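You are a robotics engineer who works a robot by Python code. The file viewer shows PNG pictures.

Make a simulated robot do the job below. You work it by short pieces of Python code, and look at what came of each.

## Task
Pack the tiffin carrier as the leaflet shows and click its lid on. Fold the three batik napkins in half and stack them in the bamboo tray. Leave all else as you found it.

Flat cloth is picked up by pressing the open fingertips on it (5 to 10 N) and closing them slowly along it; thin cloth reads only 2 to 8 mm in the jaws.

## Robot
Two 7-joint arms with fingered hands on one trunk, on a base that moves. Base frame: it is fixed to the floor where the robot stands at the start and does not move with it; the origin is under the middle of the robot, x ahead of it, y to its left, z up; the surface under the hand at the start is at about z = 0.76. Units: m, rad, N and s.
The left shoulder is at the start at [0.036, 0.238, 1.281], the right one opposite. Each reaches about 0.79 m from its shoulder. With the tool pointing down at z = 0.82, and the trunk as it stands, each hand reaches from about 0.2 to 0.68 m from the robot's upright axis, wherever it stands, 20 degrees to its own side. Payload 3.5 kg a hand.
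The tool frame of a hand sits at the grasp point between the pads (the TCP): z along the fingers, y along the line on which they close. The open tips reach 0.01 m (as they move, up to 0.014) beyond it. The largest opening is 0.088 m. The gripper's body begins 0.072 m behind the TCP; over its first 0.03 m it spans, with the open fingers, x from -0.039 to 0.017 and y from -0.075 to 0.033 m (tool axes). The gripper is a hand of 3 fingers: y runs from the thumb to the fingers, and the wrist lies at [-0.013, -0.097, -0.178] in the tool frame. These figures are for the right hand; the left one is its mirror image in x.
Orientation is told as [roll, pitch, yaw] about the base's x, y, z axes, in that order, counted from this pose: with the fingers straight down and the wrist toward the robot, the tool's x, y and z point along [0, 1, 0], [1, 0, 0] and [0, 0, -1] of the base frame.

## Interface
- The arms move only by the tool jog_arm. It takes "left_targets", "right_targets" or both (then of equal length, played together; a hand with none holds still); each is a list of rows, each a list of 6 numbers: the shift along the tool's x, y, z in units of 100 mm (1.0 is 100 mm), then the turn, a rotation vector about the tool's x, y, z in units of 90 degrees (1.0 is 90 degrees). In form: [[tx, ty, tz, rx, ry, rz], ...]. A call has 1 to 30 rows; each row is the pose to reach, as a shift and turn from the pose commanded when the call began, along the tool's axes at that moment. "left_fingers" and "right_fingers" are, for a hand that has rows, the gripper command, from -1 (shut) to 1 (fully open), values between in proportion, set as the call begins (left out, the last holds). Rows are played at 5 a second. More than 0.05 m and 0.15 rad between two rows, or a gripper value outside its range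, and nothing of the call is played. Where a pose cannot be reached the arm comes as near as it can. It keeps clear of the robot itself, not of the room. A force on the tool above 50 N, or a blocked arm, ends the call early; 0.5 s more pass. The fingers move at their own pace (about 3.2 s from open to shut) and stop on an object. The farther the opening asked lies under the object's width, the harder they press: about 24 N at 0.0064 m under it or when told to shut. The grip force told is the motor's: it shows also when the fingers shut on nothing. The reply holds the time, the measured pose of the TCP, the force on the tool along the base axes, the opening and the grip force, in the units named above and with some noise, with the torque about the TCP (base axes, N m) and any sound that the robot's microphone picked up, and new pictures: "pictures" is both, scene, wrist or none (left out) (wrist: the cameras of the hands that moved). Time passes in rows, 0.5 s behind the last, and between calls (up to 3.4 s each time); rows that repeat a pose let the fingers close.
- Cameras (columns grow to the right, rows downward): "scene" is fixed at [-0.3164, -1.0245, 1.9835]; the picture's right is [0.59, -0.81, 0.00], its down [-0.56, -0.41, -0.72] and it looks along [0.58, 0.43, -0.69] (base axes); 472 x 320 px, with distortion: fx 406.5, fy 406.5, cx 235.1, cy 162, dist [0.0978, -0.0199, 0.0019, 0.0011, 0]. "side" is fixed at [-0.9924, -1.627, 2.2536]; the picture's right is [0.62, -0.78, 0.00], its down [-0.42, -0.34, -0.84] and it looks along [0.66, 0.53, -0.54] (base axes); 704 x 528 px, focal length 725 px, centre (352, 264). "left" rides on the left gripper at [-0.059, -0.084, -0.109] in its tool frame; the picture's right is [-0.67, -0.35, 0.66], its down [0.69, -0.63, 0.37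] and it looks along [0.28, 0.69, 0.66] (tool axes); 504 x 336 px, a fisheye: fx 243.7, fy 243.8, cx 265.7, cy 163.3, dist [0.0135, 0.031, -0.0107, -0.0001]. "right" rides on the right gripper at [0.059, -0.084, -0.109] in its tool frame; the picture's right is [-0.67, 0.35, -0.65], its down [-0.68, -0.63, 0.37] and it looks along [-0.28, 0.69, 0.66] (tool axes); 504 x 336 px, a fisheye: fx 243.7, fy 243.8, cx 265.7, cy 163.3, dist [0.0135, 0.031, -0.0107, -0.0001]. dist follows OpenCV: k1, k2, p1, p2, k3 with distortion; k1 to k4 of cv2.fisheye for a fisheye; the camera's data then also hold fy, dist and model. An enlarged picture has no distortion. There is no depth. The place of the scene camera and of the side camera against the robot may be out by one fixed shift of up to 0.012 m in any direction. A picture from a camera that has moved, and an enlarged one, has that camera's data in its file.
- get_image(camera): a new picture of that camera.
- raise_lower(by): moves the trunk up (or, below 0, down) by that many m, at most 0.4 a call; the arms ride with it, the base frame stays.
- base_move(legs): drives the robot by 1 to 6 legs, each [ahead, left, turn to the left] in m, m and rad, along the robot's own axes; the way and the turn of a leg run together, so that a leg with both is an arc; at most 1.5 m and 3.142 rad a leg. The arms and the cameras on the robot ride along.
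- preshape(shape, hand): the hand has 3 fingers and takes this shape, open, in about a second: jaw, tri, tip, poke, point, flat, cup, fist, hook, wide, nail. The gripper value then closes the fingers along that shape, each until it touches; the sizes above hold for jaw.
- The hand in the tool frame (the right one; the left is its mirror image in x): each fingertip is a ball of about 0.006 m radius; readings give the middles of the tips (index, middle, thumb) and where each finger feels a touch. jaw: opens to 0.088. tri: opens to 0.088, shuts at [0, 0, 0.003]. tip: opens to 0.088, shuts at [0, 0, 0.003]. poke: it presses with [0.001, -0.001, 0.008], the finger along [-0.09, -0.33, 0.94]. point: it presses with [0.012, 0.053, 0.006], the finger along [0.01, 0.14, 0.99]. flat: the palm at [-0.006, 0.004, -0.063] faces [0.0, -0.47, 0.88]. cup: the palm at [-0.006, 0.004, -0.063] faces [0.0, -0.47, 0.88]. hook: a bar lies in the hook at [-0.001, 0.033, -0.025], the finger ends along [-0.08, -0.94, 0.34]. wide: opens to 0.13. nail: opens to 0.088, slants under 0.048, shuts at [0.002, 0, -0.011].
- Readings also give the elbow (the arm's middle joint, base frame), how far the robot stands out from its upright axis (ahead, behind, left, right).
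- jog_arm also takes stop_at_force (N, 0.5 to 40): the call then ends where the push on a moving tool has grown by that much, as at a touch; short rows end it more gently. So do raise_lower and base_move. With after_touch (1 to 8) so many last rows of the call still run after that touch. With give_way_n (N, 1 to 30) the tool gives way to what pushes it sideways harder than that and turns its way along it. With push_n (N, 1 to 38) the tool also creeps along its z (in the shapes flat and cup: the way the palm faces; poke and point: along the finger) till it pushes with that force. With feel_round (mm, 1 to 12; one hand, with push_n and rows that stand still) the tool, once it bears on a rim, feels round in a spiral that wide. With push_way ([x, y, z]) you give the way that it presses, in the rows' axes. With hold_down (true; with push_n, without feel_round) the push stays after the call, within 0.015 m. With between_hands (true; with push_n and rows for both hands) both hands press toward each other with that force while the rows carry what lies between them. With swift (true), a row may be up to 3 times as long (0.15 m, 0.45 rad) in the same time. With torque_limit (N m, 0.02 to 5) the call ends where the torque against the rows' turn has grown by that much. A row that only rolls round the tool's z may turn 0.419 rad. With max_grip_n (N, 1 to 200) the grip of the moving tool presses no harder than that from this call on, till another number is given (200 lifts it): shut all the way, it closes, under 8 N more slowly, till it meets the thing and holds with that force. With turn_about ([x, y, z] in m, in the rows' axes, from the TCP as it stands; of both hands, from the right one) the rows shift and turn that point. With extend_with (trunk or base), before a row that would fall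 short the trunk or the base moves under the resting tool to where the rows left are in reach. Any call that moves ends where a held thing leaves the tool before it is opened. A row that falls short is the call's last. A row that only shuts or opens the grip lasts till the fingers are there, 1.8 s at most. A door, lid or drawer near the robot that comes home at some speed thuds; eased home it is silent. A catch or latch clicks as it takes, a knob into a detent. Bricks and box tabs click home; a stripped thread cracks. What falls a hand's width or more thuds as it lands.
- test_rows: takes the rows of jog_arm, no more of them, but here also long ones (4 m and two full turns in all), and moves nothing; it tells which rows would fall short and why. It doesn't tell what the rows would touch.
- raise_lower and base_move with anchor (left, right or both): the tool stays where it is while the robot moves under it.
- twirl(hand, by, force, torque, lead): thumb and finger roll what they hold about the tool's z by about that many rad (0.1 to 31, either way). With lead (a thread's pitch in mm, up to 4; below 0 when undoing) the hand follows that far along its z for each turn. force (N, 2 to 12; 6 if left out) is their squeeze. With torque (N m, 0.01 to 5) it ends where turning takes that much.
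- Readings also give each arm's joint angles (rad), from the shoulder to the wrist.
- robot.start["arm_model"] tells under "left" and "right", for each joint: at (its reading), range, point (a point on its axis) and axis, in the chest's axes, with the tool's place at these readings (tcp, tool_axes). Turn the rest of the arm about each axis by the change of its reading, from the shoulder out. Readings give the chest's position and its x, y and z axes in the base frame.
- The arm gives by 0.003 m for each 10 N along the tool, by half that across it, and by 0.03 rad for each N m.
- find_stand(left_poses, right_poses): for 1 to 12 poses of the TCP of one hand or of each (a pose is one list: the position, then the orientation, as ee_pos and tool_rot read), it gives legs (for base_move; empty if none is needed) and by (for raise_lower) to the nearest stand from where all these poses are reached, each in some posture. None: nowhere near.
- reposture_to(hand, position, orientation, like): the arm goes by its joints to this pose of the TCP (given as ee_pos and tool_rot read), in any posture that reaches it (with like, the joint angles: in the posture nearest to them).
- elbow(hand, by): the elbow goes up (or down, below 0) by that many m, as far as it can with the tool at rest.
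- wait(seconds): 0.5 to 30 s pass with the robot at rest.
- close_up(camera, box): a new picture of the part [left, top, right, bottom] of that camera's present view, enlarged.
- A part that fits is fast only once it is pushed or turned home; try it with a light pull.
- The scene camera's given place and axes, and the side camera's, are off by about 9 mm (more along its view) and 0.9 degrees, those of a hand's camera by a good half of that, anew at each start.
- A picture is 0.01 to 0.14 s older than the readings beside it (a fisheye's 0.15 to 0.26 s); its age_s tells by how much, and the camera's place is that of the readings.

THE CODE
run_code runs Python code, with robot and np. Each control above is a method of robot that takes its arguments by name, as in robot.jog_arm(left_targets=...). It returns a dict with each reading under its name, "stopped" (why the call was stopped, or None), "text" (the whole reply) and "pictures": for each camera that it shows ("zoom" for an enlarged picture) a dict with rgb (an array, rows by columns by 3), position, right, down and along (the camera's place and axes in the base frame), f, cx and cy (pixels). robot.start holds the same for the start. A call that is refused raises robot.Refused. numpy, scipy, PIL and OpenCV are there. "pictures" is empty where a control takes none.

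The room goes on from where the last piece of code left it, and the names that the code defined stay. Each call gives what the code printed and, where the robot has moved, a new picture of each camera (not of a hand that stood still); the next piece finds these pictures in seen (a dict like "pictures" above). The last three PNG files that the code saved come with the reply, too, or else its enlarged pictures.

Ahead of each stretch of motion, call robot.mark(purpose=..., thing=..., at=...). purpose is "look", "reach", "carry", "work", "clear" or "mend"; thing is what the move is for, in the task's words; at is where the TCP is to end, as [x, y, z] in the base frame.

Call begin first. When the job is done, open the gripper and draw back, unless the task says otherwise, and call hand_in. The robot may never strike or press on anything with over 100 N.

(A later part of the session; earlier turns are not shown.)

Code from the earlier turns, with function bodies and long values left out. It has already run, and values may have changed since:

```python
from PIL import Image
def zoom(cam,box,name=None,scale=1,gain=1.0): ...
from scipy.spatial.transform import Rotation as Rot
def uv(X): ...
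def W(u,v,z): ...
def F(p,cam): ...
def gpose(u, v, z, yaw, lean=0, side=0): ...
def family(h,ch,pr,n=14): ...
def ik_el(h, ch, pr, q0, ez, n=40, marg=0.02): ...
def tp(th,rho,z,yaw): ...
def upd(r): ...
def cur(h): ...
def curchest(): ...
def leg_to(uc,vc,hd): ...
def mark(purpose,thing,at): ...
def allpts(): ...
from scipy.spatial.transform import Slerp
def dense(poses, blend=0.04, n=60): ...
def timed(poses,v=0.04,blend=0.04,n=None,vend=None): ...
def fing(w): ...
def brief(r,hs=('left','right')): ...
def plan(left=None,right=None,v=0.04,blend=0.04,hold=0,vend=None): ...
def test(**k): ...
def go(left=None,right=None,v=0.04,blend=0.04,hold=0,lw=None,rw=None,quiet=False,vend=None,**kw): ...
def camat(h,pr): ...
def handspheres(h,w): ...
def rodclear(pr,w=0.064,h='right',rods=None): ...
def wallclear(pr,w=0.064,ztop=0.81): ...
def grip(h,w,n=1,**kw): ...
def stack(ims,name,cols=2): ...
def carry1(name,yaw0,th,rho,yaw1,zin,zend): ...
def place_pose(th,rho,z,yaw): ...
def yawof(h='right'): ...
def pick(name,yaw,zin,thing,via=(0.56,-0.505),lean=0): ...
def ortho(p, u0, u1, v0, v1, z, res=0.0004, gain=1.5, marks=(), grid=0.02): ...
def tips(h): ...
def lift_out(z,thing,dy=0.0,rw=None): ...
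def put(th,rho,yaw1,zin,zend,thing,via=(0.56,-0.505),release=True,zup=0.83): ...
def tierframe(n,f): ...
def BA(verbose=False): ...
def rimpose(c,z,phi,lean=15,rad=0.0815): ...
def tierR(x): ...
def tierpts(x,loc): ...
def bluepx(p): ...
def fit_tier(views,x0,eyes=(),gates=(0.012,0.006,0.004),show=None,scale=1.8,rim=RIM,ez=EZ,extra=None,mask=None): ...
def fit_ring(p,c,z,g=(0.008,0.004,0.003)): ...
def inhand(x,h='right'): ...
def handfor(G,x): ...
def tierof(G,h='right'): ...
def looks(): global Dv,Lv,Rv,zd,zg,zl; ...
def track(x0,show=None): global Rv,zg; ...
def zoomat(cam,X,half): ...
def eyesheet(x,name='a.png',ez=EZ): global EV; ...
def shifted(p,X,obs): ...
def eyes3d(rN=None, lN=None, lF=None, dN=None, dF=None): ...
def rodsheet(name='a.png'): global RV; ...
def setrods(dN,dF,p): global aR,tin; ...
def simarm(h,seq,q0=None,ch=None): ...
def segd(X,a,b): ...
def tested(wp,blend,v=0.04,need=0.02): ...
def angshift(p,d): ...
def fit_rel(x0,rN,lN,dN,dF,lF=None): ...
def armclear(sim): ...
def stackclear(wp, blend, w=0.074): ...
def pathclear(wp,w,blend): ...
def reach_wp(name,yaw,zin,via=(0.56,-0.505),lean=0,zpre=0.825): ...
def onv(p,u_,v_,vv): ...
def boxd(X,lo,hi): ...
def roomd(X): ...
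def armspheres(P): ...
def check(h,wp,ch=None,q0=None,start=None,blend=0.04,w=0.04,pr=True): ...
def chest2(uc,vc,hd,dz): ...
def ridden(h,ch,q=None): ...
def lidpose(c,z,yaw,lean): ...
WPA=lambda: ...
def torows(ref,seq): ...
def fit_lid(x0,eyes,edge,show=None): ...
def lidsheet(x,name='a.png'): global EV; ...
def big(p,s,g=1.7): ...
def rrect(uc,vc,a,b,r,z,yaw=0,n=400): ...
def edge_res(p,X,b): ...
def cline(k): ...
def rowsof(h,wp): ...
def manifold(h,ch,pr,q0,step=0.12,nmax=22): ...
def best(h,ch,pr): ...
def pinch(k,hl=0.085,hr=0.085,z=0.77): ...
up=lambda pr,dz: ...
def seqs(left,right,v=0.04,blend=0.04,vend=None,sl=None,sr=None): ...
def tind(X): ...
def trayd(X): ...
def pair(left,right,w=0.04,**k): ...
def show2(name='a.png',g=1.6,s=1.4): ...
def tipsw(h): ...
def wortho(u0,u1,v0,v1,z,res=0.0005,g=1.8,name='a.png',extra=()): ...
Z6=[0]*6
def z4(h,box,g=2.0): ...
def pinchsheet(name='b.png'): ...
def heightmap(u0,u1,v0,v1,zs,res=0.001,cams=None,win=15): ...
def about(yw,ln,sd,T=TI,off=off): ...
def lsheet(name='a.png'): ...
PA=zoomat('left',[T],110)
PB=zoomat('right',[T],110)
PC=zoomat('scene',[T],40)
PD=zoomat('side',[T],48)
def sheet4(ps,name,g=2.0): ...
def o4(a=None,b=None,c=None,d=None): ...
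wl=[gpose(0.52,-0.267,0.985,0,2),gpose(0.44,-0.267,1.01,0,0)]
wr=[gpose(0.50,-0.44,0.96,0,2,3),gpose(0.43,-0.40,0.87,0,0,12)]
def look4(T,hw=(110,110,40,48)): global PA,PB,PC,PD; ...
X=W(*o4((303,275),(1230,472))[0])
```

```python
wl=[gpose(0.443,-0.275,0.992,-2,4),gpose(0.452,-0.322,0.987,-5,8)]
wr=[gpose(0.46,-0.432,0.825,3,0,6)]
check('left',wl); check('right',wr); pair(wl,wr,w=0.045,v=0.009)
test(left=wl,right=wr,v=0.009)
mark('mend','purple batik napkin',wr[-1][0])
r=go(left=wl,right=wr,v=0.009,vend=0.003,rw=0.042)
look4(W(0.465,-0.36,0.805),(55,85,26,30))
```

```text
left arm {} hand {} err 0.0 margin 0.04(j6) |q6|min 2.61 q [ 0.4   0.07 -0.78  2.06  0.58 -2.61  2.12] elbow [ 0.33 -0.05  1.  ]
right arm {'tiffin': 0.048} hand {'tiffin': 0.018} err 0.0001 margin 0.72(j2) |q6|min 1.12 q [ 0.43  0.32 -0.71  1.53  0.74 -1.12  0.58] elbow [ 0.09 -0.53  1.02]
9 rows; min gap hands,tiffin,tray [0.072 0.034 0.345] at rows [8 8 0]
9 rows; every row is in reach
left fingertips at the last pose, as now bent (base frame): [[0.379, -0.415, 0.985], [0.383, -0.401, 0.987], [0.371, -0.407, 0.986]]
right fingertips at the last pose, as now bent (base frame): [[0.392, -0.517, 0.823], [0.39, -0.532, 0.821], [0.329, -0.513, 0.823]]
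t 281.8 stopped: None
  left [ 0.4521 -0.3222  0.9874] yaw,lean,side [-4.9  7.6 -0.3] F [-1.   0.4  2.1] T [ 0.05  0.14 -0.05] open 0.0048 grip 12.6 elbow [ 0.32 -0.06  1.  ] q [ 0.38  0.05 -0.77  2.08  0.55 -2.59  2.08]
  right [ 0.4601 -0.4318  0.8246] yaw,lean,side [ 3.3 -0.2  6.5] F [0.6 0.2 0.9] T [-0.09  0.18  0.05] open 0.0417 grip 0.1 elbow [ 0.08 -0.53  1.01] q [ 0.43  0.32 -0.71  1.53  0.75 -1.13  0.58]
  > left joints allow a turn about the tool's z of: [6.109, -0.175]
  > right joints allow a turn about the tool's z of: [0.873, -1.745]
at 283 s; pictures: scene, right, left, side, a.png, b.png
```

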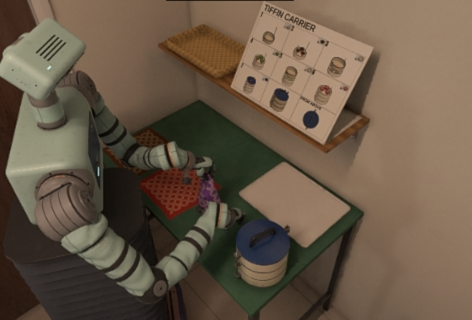

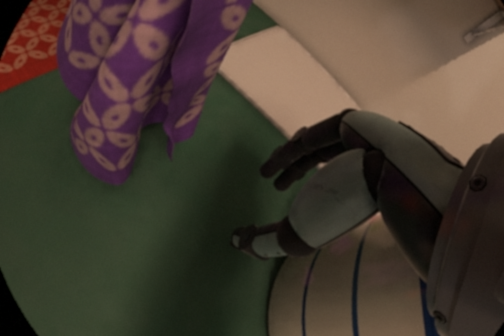

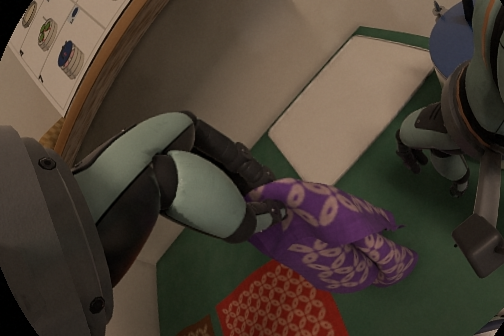

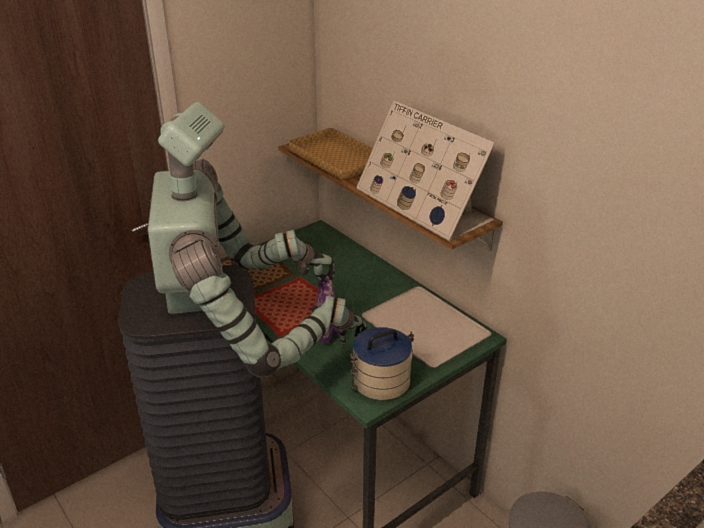

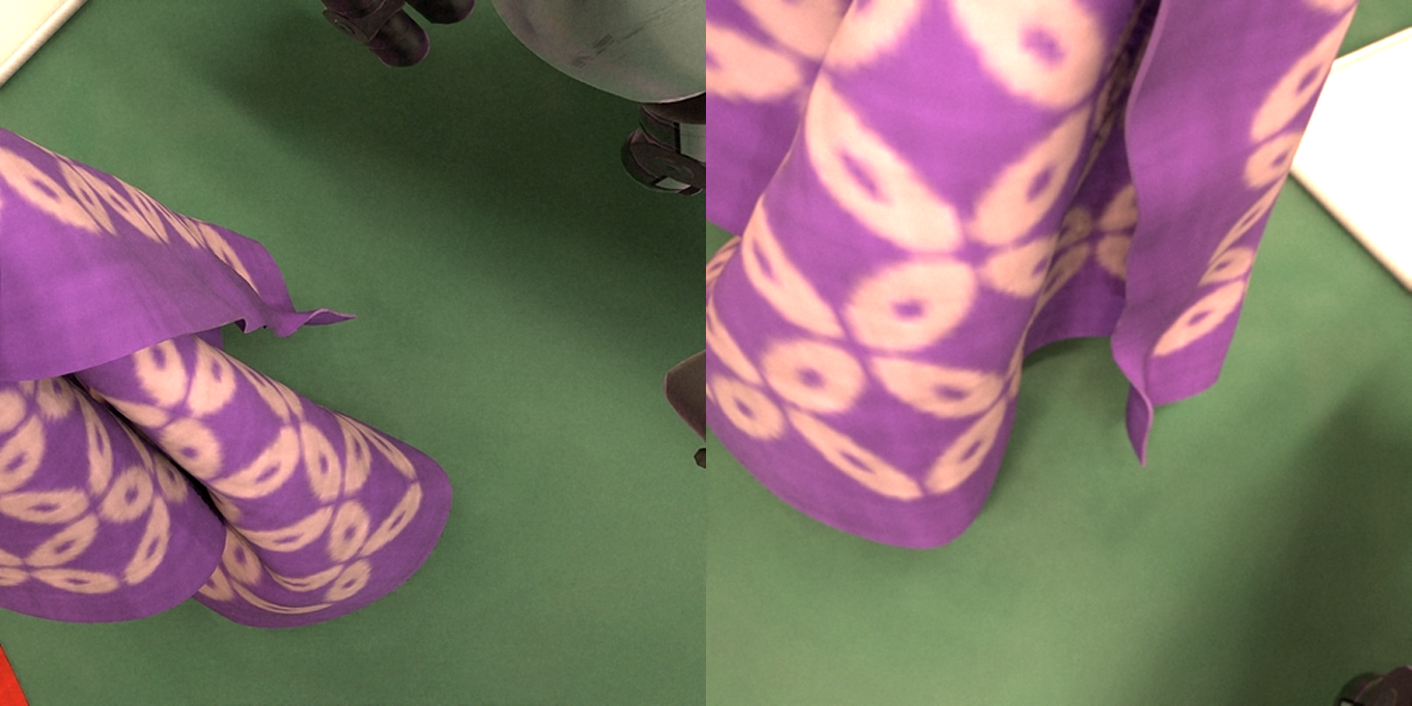

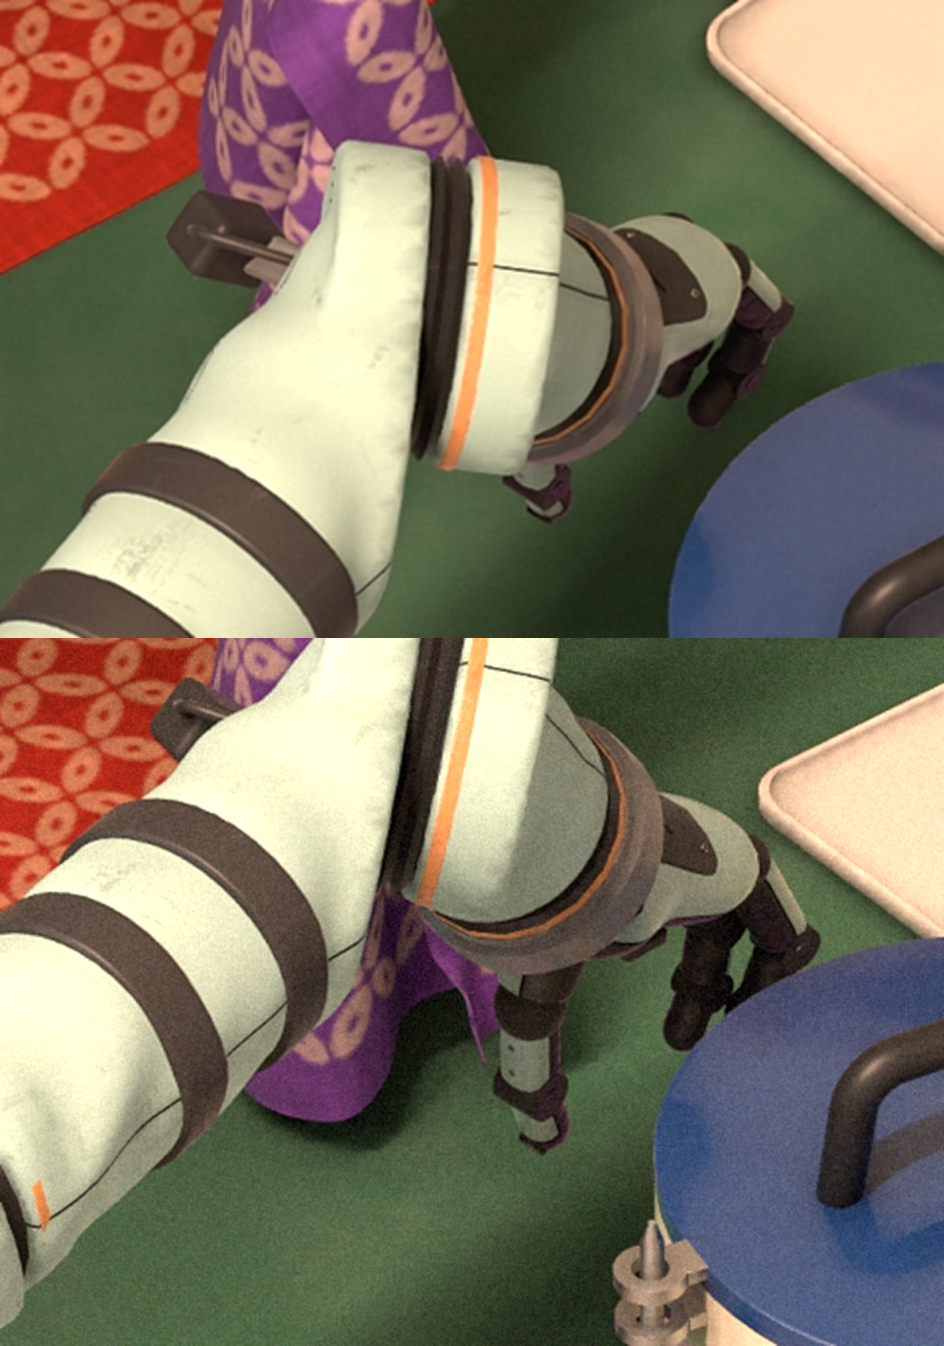

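```python
print('tip',o4((355,317),(1144,465),None,(485,1062)))
print('far bend',o4((262,245),(1217,383)))
print('curl root',o4((298,311),(1152,405)),o4((285,336),(1130,385)),o4((285,336),(1127,415)))
print('edge',o4((245,328),(1113,345)),o4((240,322),(1124,300)),o4((130,355),(1127,110)))
print('tube',o4((420,485),(1007,395)),o4((365,555),(922,497)),o4((300,425),(980,262)))
```

```text
tip (array([ 0.4608, -0.3703,  0.7897]), [0.0017, 0.0016, 0.0001])
far bend (array([ 0.4847, -0.3682,  0.7979]), [0.0017, 0.0017])
curl root (array([ 0.4665, -0.3627,  0.7997]), [0.0024, 0.0024]) (array([ 0.4628, -0.3571,  0.8043]), [0.0033, 0.0033]) (array([ 0.4727, -0.3561,  0.78  ]), [0.0037, 0.0037])
edge (array([ 0.4703, -0.3496,  0.8017]), [0.0014, 0.0014]) (array([ 0.4615, -0.3515,  0.8262]), [0.0012, 0.0012]) (array([ 0.4602, -0.3356,  0.8577]), [0.0057, 0.0057])
tube (array([ 0.4121, -0.36  ,  0.8562]), [0.0064, 0.0064]) (array([ 0.4405, -0.33  ,  0.7374]), [0.009, 0.009]) (array([ 0.4286, -0.3477,  0.8532]), [0.0013, 0.0013])
at 283 s; pictures: none, as the robot has not moved
```

```python
PG=gpose(0.469,-0.360,0.811,12,0,15)
wr=[gpose(0.468,-0.395,0.812,10,0,13),PG]
check('right',wr,blend=0.01); pair([cur('left')],wr,w=0.046,v=0.012,blend=0.01)
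mark('mend','purple batik napkin',PG[0])
r=go(right=wr,v=0.012,vend=0.003,blend=0.01,rw=0.046)
print(tipsw('right'))
look4(W(0.468,-0.36,0.805),(45,70,22,26))
```

```text
right arm {'tiffin': 0.031} hand {'table': 0.039, 'tiffin': 0.012} err 0.0001 margin 0.63(j2) |q6|min 1.00 q [ 0.49  0.23 -0.79  1.38  0.94 -1.    0.4 ] elbow [ 0.11 -0.51  1.02]
8 rows; min gap hands,tiffin,tray [0.048 0.032 0.387] at rows [7 3 0]
t 285.2 stopped: None
  right [ 0.4696 -0.3598  0.8108] yaw,lean,side [11.9  0.3 14.6] F [ 0.7 -1.1 -0.7] T [ 0.09 -0.06  0.12] open 0.0449 grip 0.0 elbow [ 0.11 -0.51  1.02] q [ 0.48  0.23 -0.79  1.39  0.92 -1.01  0.41]
  > right joints allow a turn about the tool's z of: [0.698, -1.222]
[[ 0.4967 -0.3485  0.8085]
 [ 0.4994 -0.3625  0.8047]
 [ 0.4413 -0.3652  0.8087]]
at 285 s; pictures: scene, right, side, a.png, b.png
```

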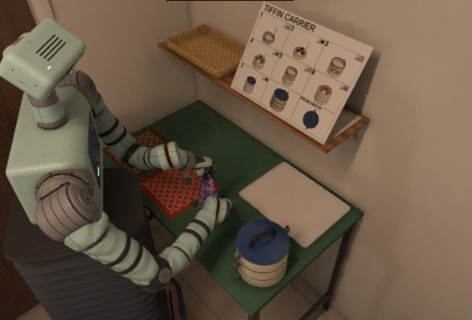

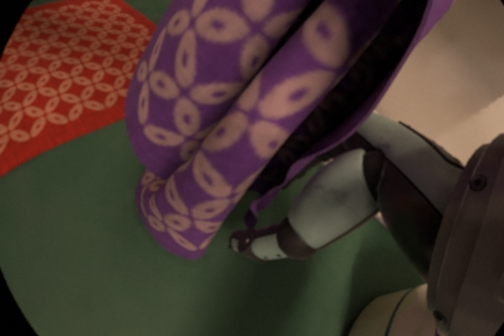

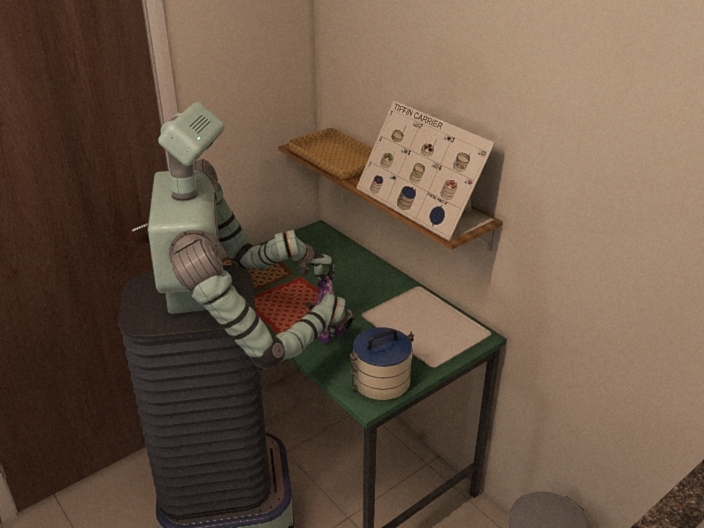

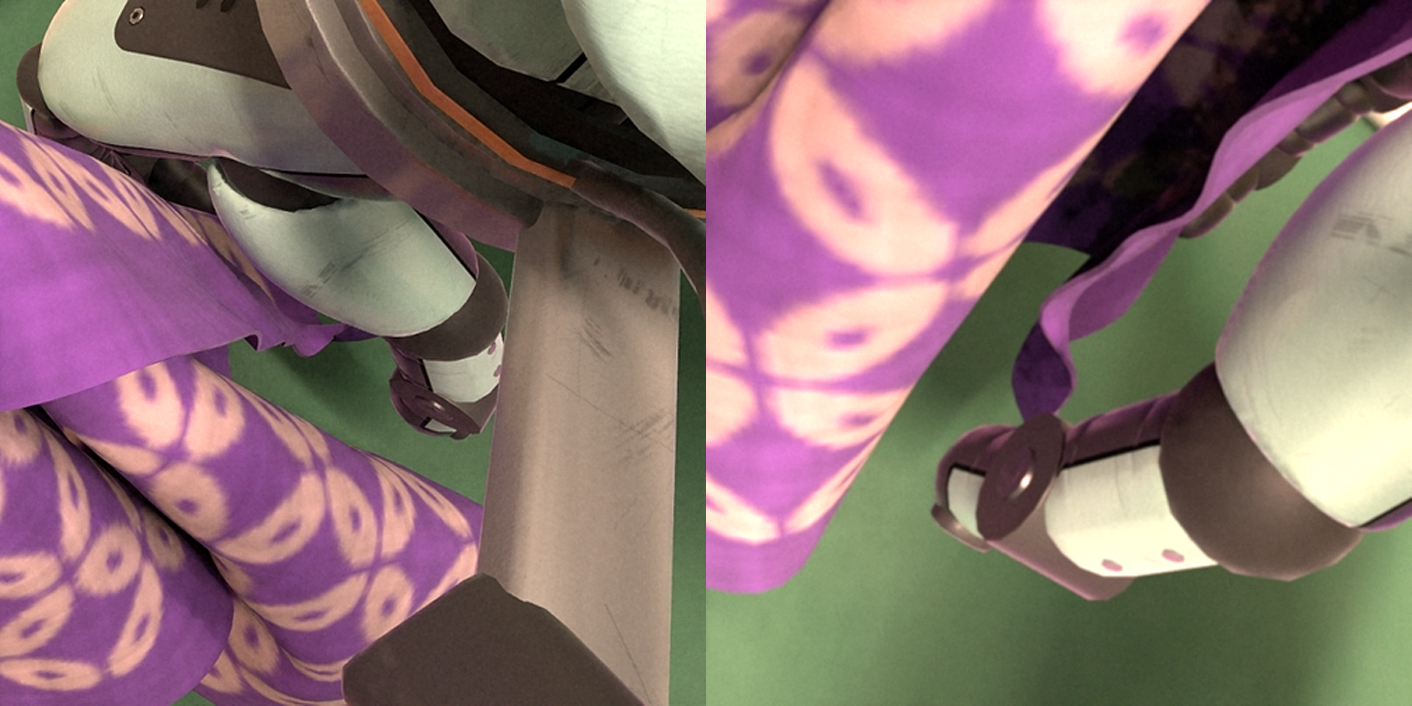

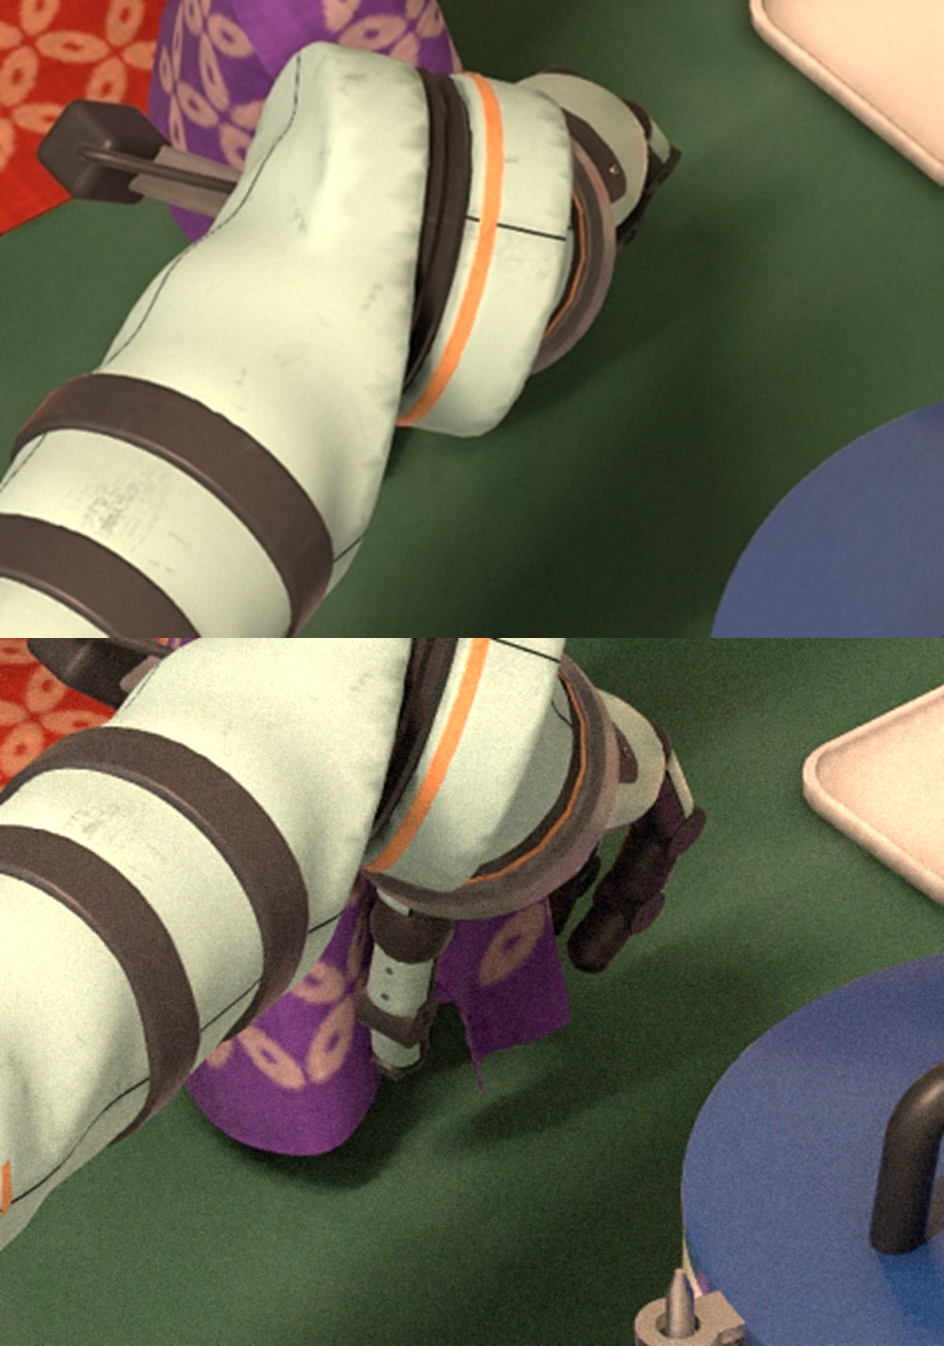

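```python
r=upd(robot.jog_arm(right_targets=[Z6]*2,right_fingers=-1,max_grip_n=12)); brief(r,['right']); print(r['right_fingertips'])
look4(W(0.468,-0.36,0.805),(45,70,22,26))
```

```text
t 288.2 stopped: None
  right [ 0.4695 -0.3599  0.8109] yaw,lean,side [12.   0.3 14.7] F [ 0.8 -1.2 -0.7] T [ 0.13 -0.07  0.15] open 0.0 grip 12.0 elbow [ 0.11 -0.51  1.02] q [ 0.48  0.23 -0.79  1.39  0.92 -1.01  0.41]
  > left_mean force: [-0.86, 0.56, 2.03]
  > right_mean force: [0.5, -1.19, -0.8]
  > right joints allow a turn about the tool's z of: [0.698, -1.222]
[[0.0056, 0.0013, 0.0029], [-0.0089, 0.0013, 0.0031], [-0.0012, -0.0083, 0.0034]]
at 290 s; pictures: scene, right, side, a.png, b.png
```

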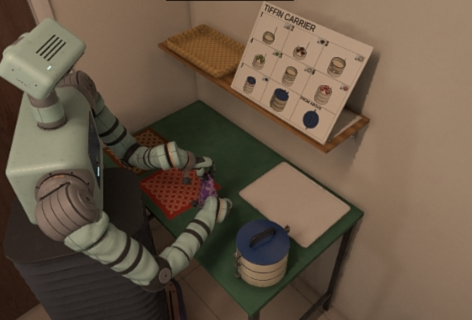

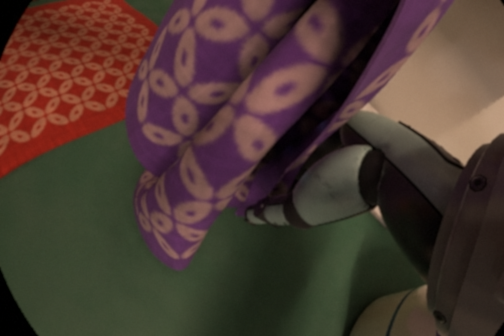

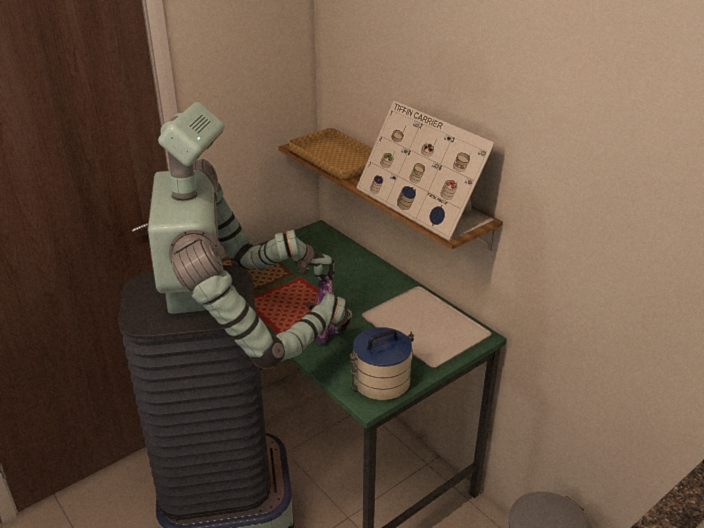

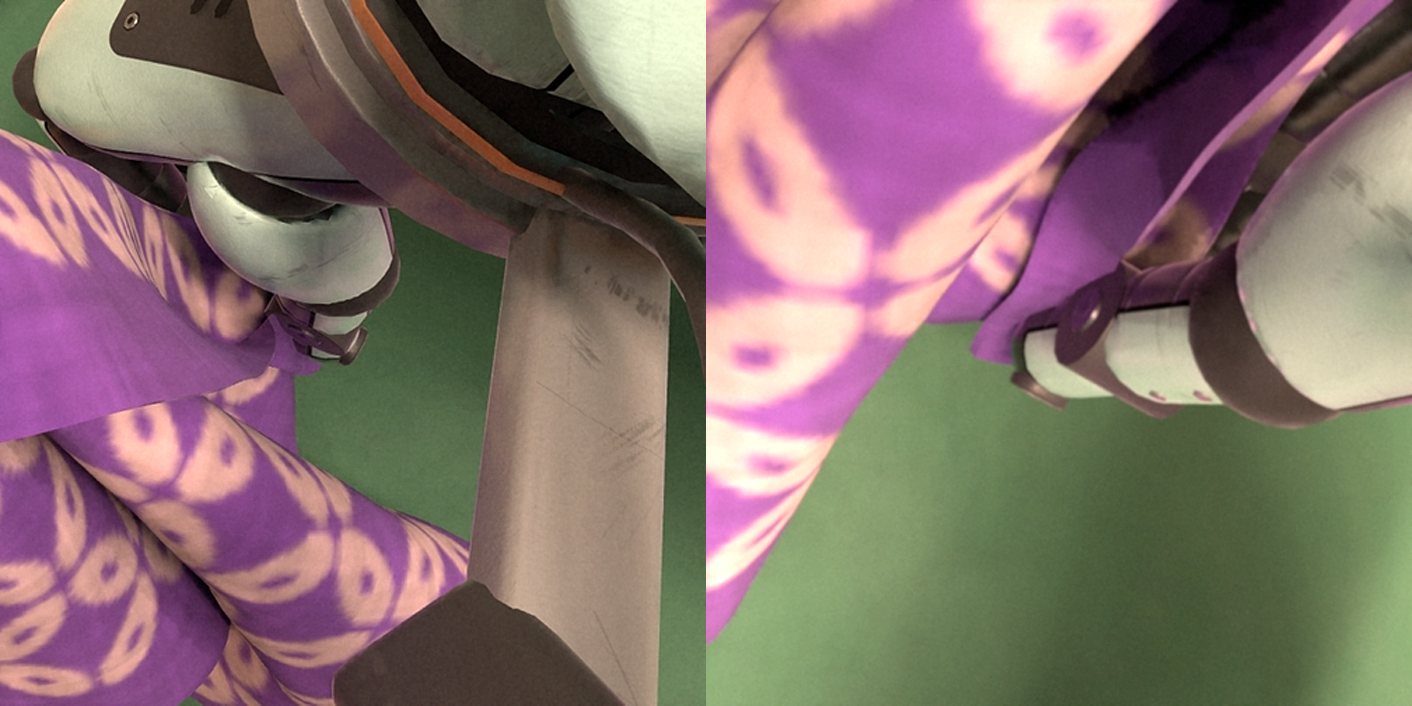

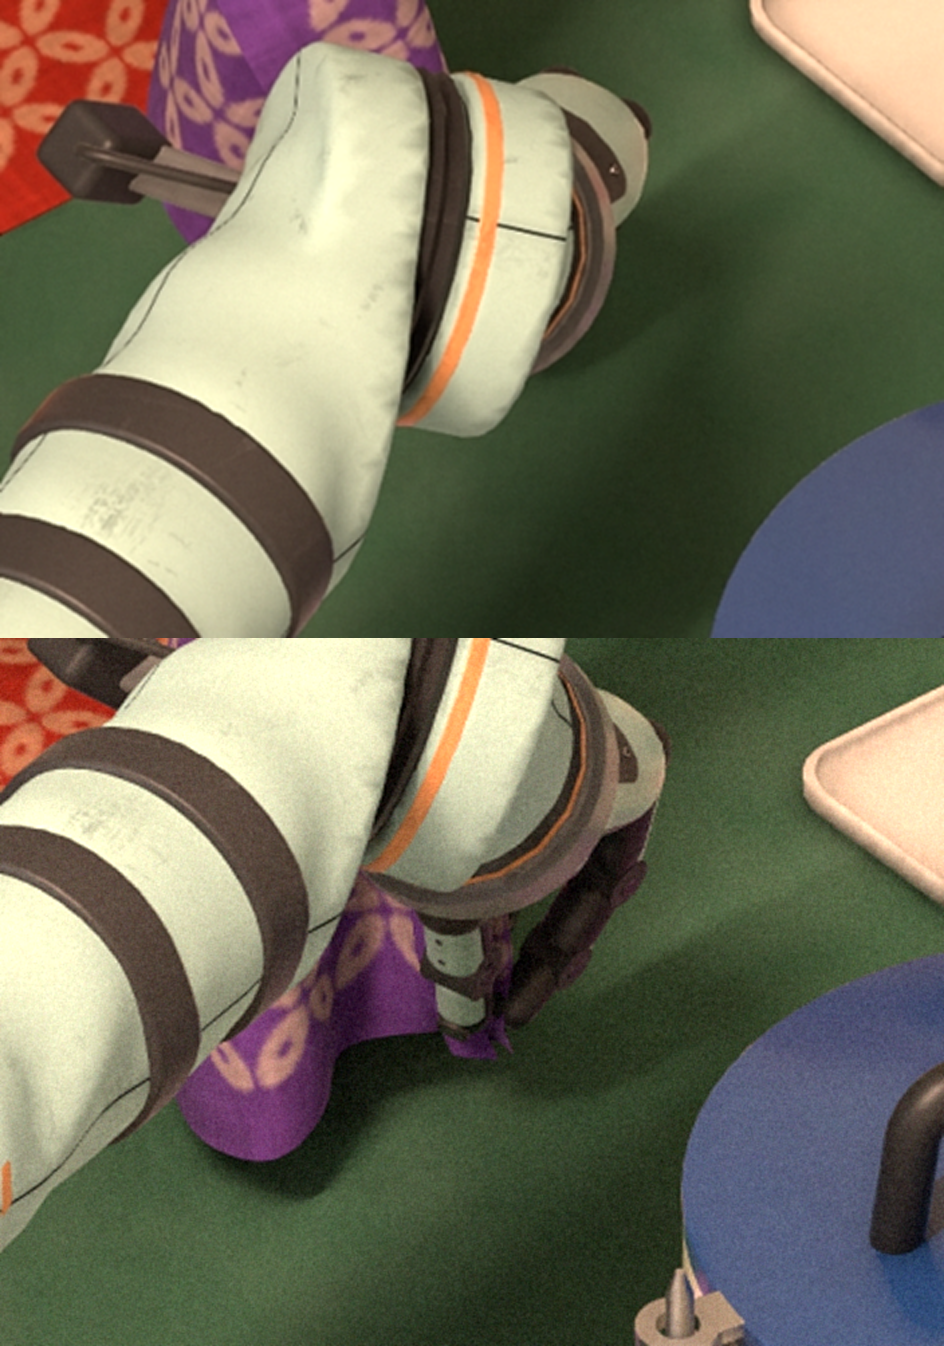

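```python
L0=uv(cur('left')[0]); R0_=uv(cur('right')[0])
wl=[];wr=[]
for t in (0.25,0.5,0.75,1.0):
    L=L0+(np.array([0.52,-0.262,0.985])-L0)*t; ang=np.radians(12.3+(96-12.3)*t); d=0.174
    du=0.017*(1-t)
    wl.append(gpose(*L,-5,8)); wr.append(gpose(L[0]+du,L[1]-d*np.sin(ang),L[2]-d*np.cos(ang),12-10*t,6*t,15-11*t))
check('left',wl); check('right',wr); pair(wl,wr,w=0.01,v=0.016)
A,B=seqs(wl,wr,v=0.016,vend=0.003); print(np.round([np.linalg.norm(a[0]-b[0]) for a,b in zip(A,B)],3))
```

```text
left arm {} hand {} err 0.0001 margin 0.28(j6) |q6|min 2.42 q [ 0.39  0.32 -0.64  2.15  0.67 -2.42  1.97] elbow [0.37 0.01 1.01]
right arm {'tiffin': 0.041} hand {'table': 0.043, 'tiffin': 0.025} err 0.0001 margin 0.64(j2) |q6|min 1.01 q [ 0.71  0.34 -0.61  1.74  0.95 -1.53  0.86] elbow [ 0.16 -0.56  1.07]
16 rows; min gap hands,tiffin,tray [0.04  0.046 0.303] at rows [13  2 15]
[0.179 0.175 0.173 0.172 0.172 0.172 0.173 0.174 0.174 0.175 0.175 0.174 0.173 0.172 0.173 0.173 0.174 0.174]
at 290 s; pictures: none, as the robot has not moved
```

```python
mark('mend','purple batik napkin',wr[-1][0])
r=go(left=wl,right=wr,v=0.016,vend=0.003)
look4(W(0.52,-0.35,0.88),(160,160,50,60))
```

```text
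t 294.6 stopped: None
  left [ 0.5203 -0.2622  0.9854] yaw,lean,side [-4.9  8.2 -0.2] F [-0.1 -0.4 -0.5] T [-0.07 -0.1   0.  ] open 0.0048 grip 12.1 elbow [0.37 0.01 1.01] q [ 0.39  0.34 -0.64  2.17  0.68 -2.43  2.  ]
  right [ 0.5199 -0.4351  1.0033] yaw,lean,side [2.2 5.9 3.9] F [ 1.1 -0.3 -0.5] T [0.05 0.19 0.01] open 0.0 grip 11.8 elbow [ 0.16 -0.56  1.07] q [ 0.71  0.34 -0.62  1.75  0.96 -1.54  0.87]
  > left joints allow a turn about the tool's z of: [5.934, -0.524]
  > right joints allow a turn about the tool's z of: [1.222, -2.269]
at 296 s; pictures: scene, right, left, side, a.png, b.png
```

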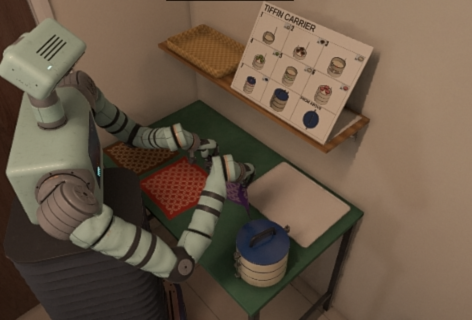

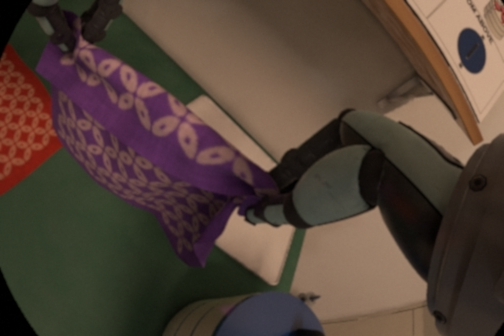

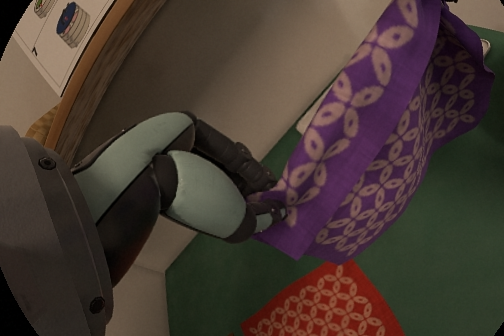

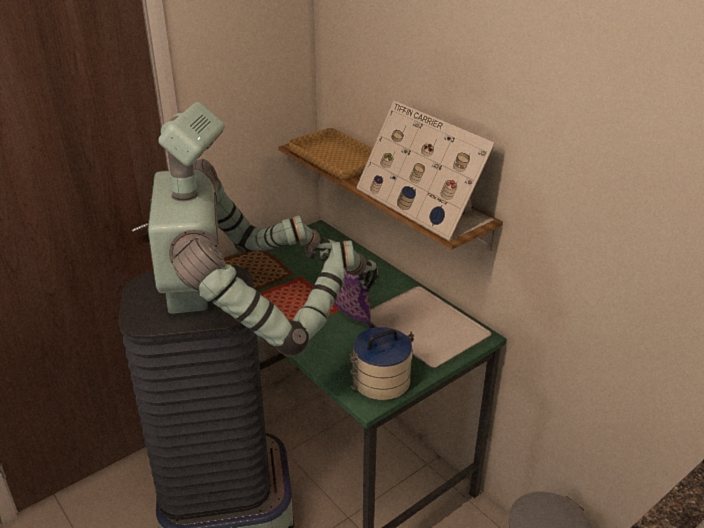

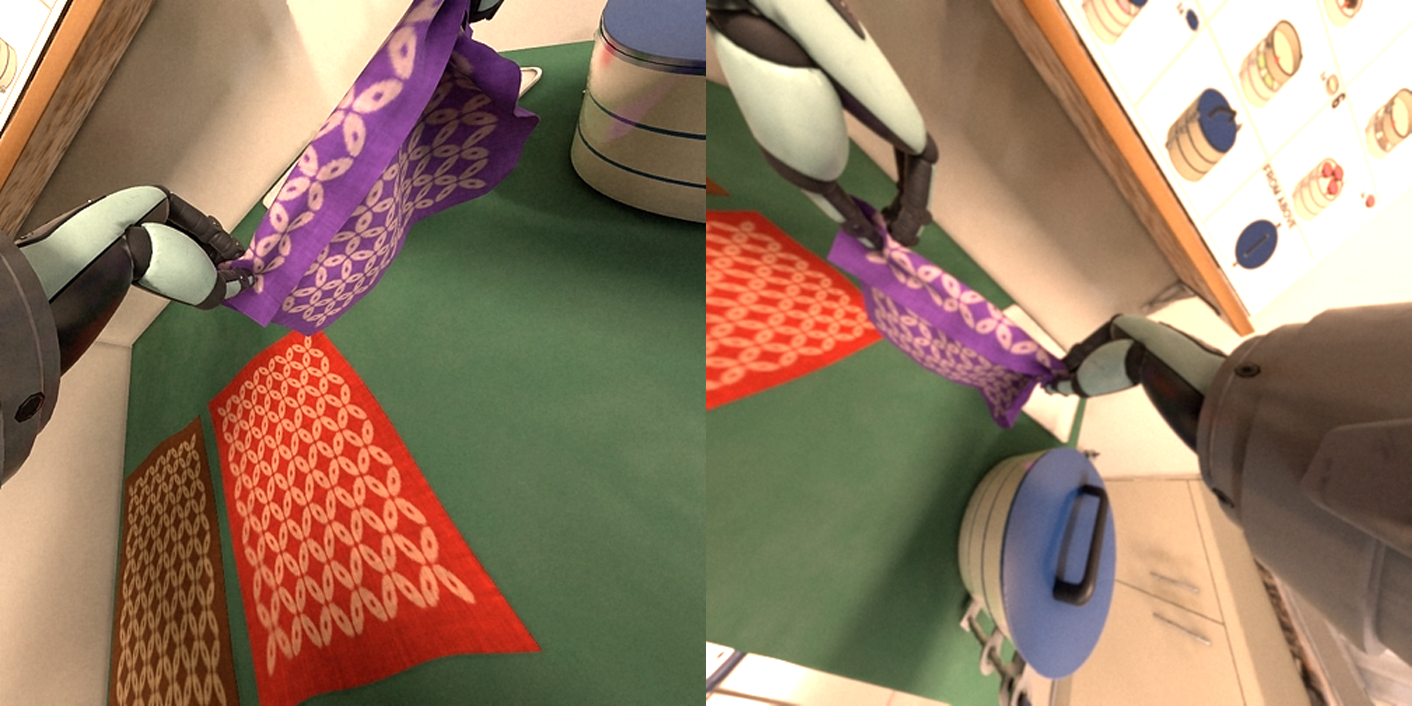

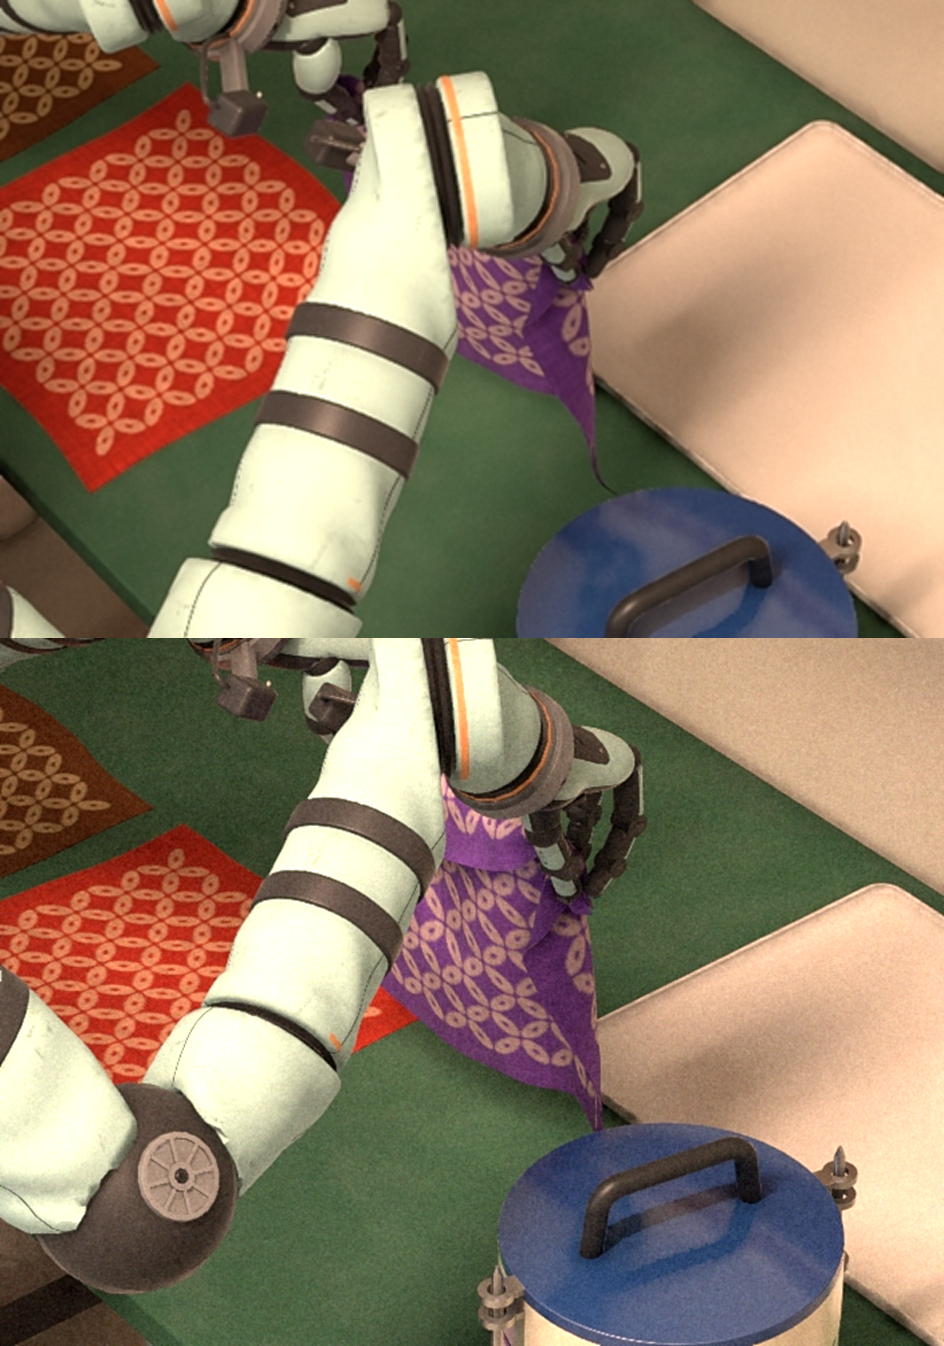

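```python
PA=F(zoom('left',[230,0,504,274]),'left'); PB=F(zoom('right',[25,15,295,285]),'right')
Image.fromarray(np.hstack([big(PA,1.4,2.2),big(PB,1.4,2.2)])).save('a.png')
```

```text
at 296 s; pictures: a.png
```

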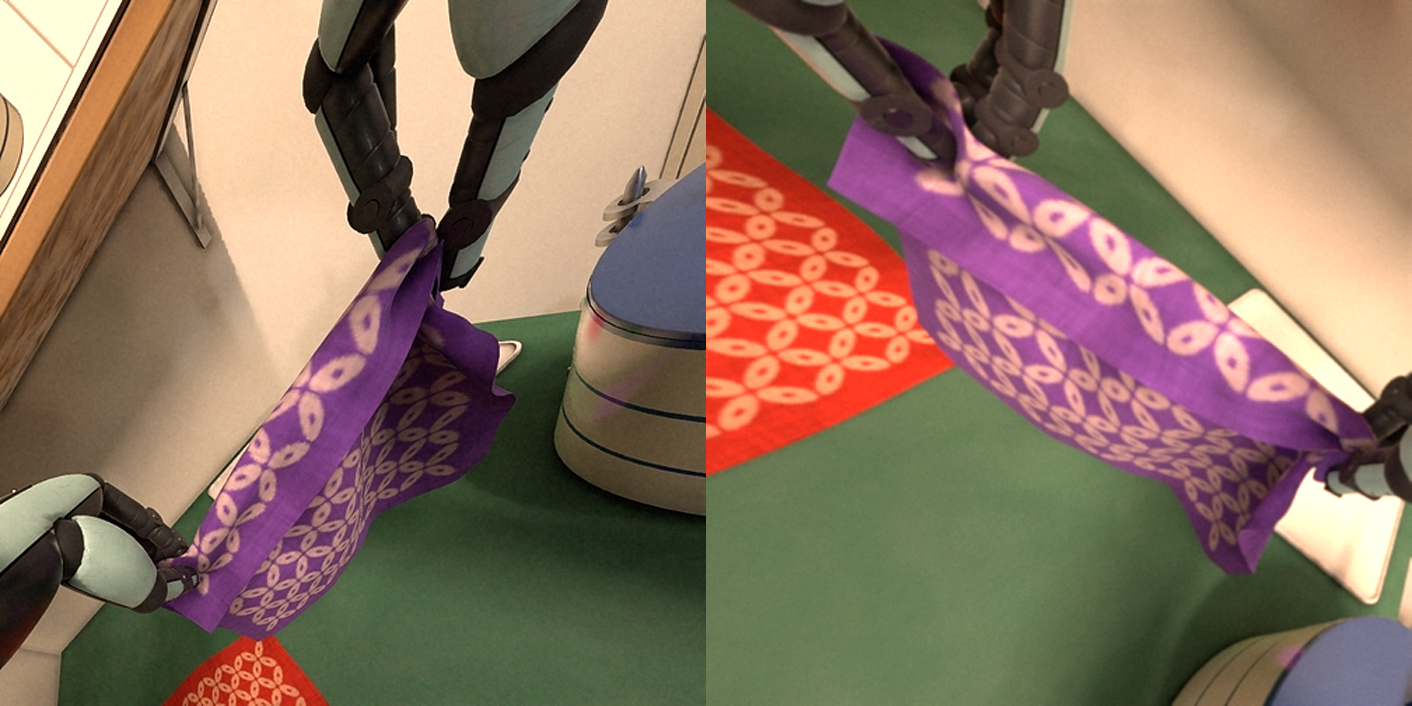

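```python
wl=[gpose(0.597,-0.283,0.962,-5,8),gpose(0.587,-0.285,0.925,-5,8),gpose(0.50,-0.272,0.862,-5,5),gpose(0.43,-0.267,0.812,-5,1.5),gpose(0.429,-0.267,0.776,-5,1.5)]
wr=[gpose(0.597,-0.455,0.992,0,8,2),gpose(0.578,-0.456,0.958,-2,8,0),gpose(0.477,-0.443,0.885,-3,5,0),gpose(0.394,-0.439,0.817,-3,1.5,0),gpose(0.393,-0.439,0.781,-3,1.5,0)]
check('left',wl,blend=0.015); check('right',wr,blend=0.015); pair(wl,wr,w=0.01,v=0.016,blend=0.015,vend=0.003)
A,B=seqs(wl,wr,v=0.016,vend=0.003,blend=0.015); print(np.round([np.linalg.norm(a[0]-b[0]) for a,b in zip(A,B)],3))
def synced(wl,wr,v=0.02,blend=0.015,vend=0.004):
    # both hands pass their k-th waypoints together: time the mean path, interpolate each hand on the same parameter
    L=[cur('left')]+wl; Rr=[cur('right')]+wr; n=len(L)
    seg=np.array([max(np.linalg.norm(L[i+1][0]-L[i][0]),np.linalg.norm(Rr[i+1][0]-Rr[i][0]),0.3*Rot.from_matrix(L[i+1][1]@L[i][1].T).magnitude(),0.3*Rot.from_matrix(Rr[i+1][1]@Rr[i][1].T).magnitude(),1e-4) for i in range(n-1)])
    s=np.concatenate([[0],np.cumsum(seg)]); S_=np.linspace(0,s[-1],600)
    vv=np.minimum(v,np.minimum(np.sqrt(2*0.012*(S_+1e-4)),np.sqrt(2*vend*(s[-1]-S_+1e-4)))); t=np.concatenate([[0],np.cumsum(np.diff(S_)/((vv[1:]+vv[:-1])/2))])
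    N=int(np.ceil(t[-1])); ss=np.interp(np.linspace(0,t[-1],N+1)[1:],t,S_); out=[]
    for Wp in (L,Rr):
        P=np.array([w[0] for w in Wp]); sl=Slerp(s,Rot.from_matrix(np.array([w[1] for w in Wp]))); seq=[]
        for x in ss:
            b=min(blend,x,s[-1]-x); xs=np.clip(x+np.linspace(-b,b,9),0,s[-1])
            seq.append((np.array([np.interp(xs,s,P[:,k]).mean() for k in range(3)]),sl(xs).mean().as_matrix()))
        out.append(seq)
    return out
def go2(wl,wr,v=0.02,blend=0.015,vend=0.004,lw=None,rw=None,dry=False,hold=0,**kw):
    A,B=synced(wl,wr,v,blend,vend); A+=[A[-1]]*hold; B+=[B[-1]]*hold
    a=dict(left_targets=torows(cur('left'),A),right_targets=torows(cur('right'),B))
    if dry:
        d=[np.linalg.norm(x[0]-y[0]) for x,y in zip(A,B)]; print(len(A),'rows; span',round(min(d),3),round(max(d),3)); 
        if len(A)<=30: print(robot.test_rows(**a)['text'].split('\n')[0])
        return A,B
    if lw is not None: a['left_fingers']=fing(lw)
    if rw is not None: a['right_fingers']=fing(rw)
    r=upd(robot.jog_arm(**a,**kw)); brief(r); return r
A,B=go2(wl,wr,v=0.017,dry=True)
```

```text
left arm {} hand {'table': 0.006} err 0.0001 margin 0.38(j4) |q6|min 1.84 q [ 0.28  0.36 -1.09  1.72  0.29 -1.84  2.18] elbow [0.34 0.04 1.  ]
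right arm {'tiffin': 0.072} hand {'table': 0.011, 'tiffin': 0.019} err 0.0001 margin 0.65(j2) |q6|min 1.05 q [ 0.25  0.42 -0.83  1.67  0.4  -1.05  0.82] elbow [ 0.02 -0.54  1.  ]
27 rows; min gap hands,tiffin,tray [0.023 0.035 0.276] at rows [18 19  5]
[0.174 0.175 0.175 0.176 0.176 0.175 0.173 0.173 0.173 0.173 0.173 0.173 0.173 0.173 0.174 0.174 0.174 0.174 0.175 0.175 0.175 0.176 0.176 0.176 0.176 0.176 0.176]
26 rows; span 0.174 0.176
every row is in reach
at 296 s; pictures: scene, side
```

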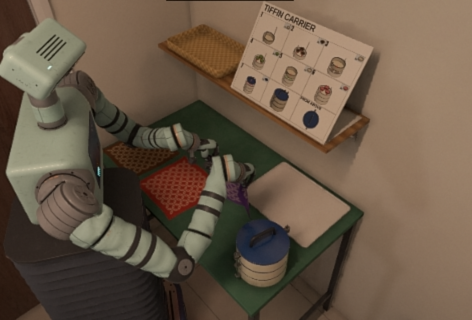

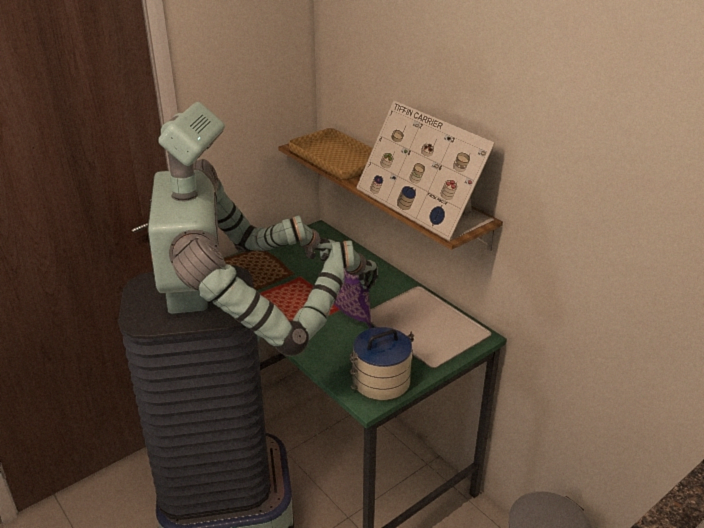

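```python
mark('mend','purple batik napkin',wr[3][0])
r=go2(wl[:4],wr[:4],v=0.017)
wortho(0.30,0.64,-0.56,-0.21,0.761,name='a.png')
z1=zoom('side',[280,280,400,400],'b.png',gain=1.6)
```

```text
t 301.0 stopped: None
  left [ 0.4304 -0.2668  0.8119] yaw,lean,side [-4.9  1.4  0.2] F [ 1.   0.8 -0.1] T [-0.08  0.18 -0.02] open 0.0048 grip 11.4 elbow [0.34 0.04 1.  ] q [ 0.26  0.36 -1.02  1.86  0.35 -1.97  2.15]
  right [ 0.3941 -0.4381  0.8174] yaw,lean,side [-3.3  1.5  0.2] F [2.4 0.4 1.3] T [0.03 0.46 0.07] open 0.0 grip 11.6 elbow [ 0.02 -0.54  1.  ] q [ 0.25  0.42 -0.79  1.8   0.47 -1.21  0.85]
  > left joints allow a turn about the tool's z of: [5.061, -0.698]
  > right joints allow a turn about the tool's z of: [1.047, -4.887]
at 301 s; pictures: scene, right, left, side, a.png, b.png
```

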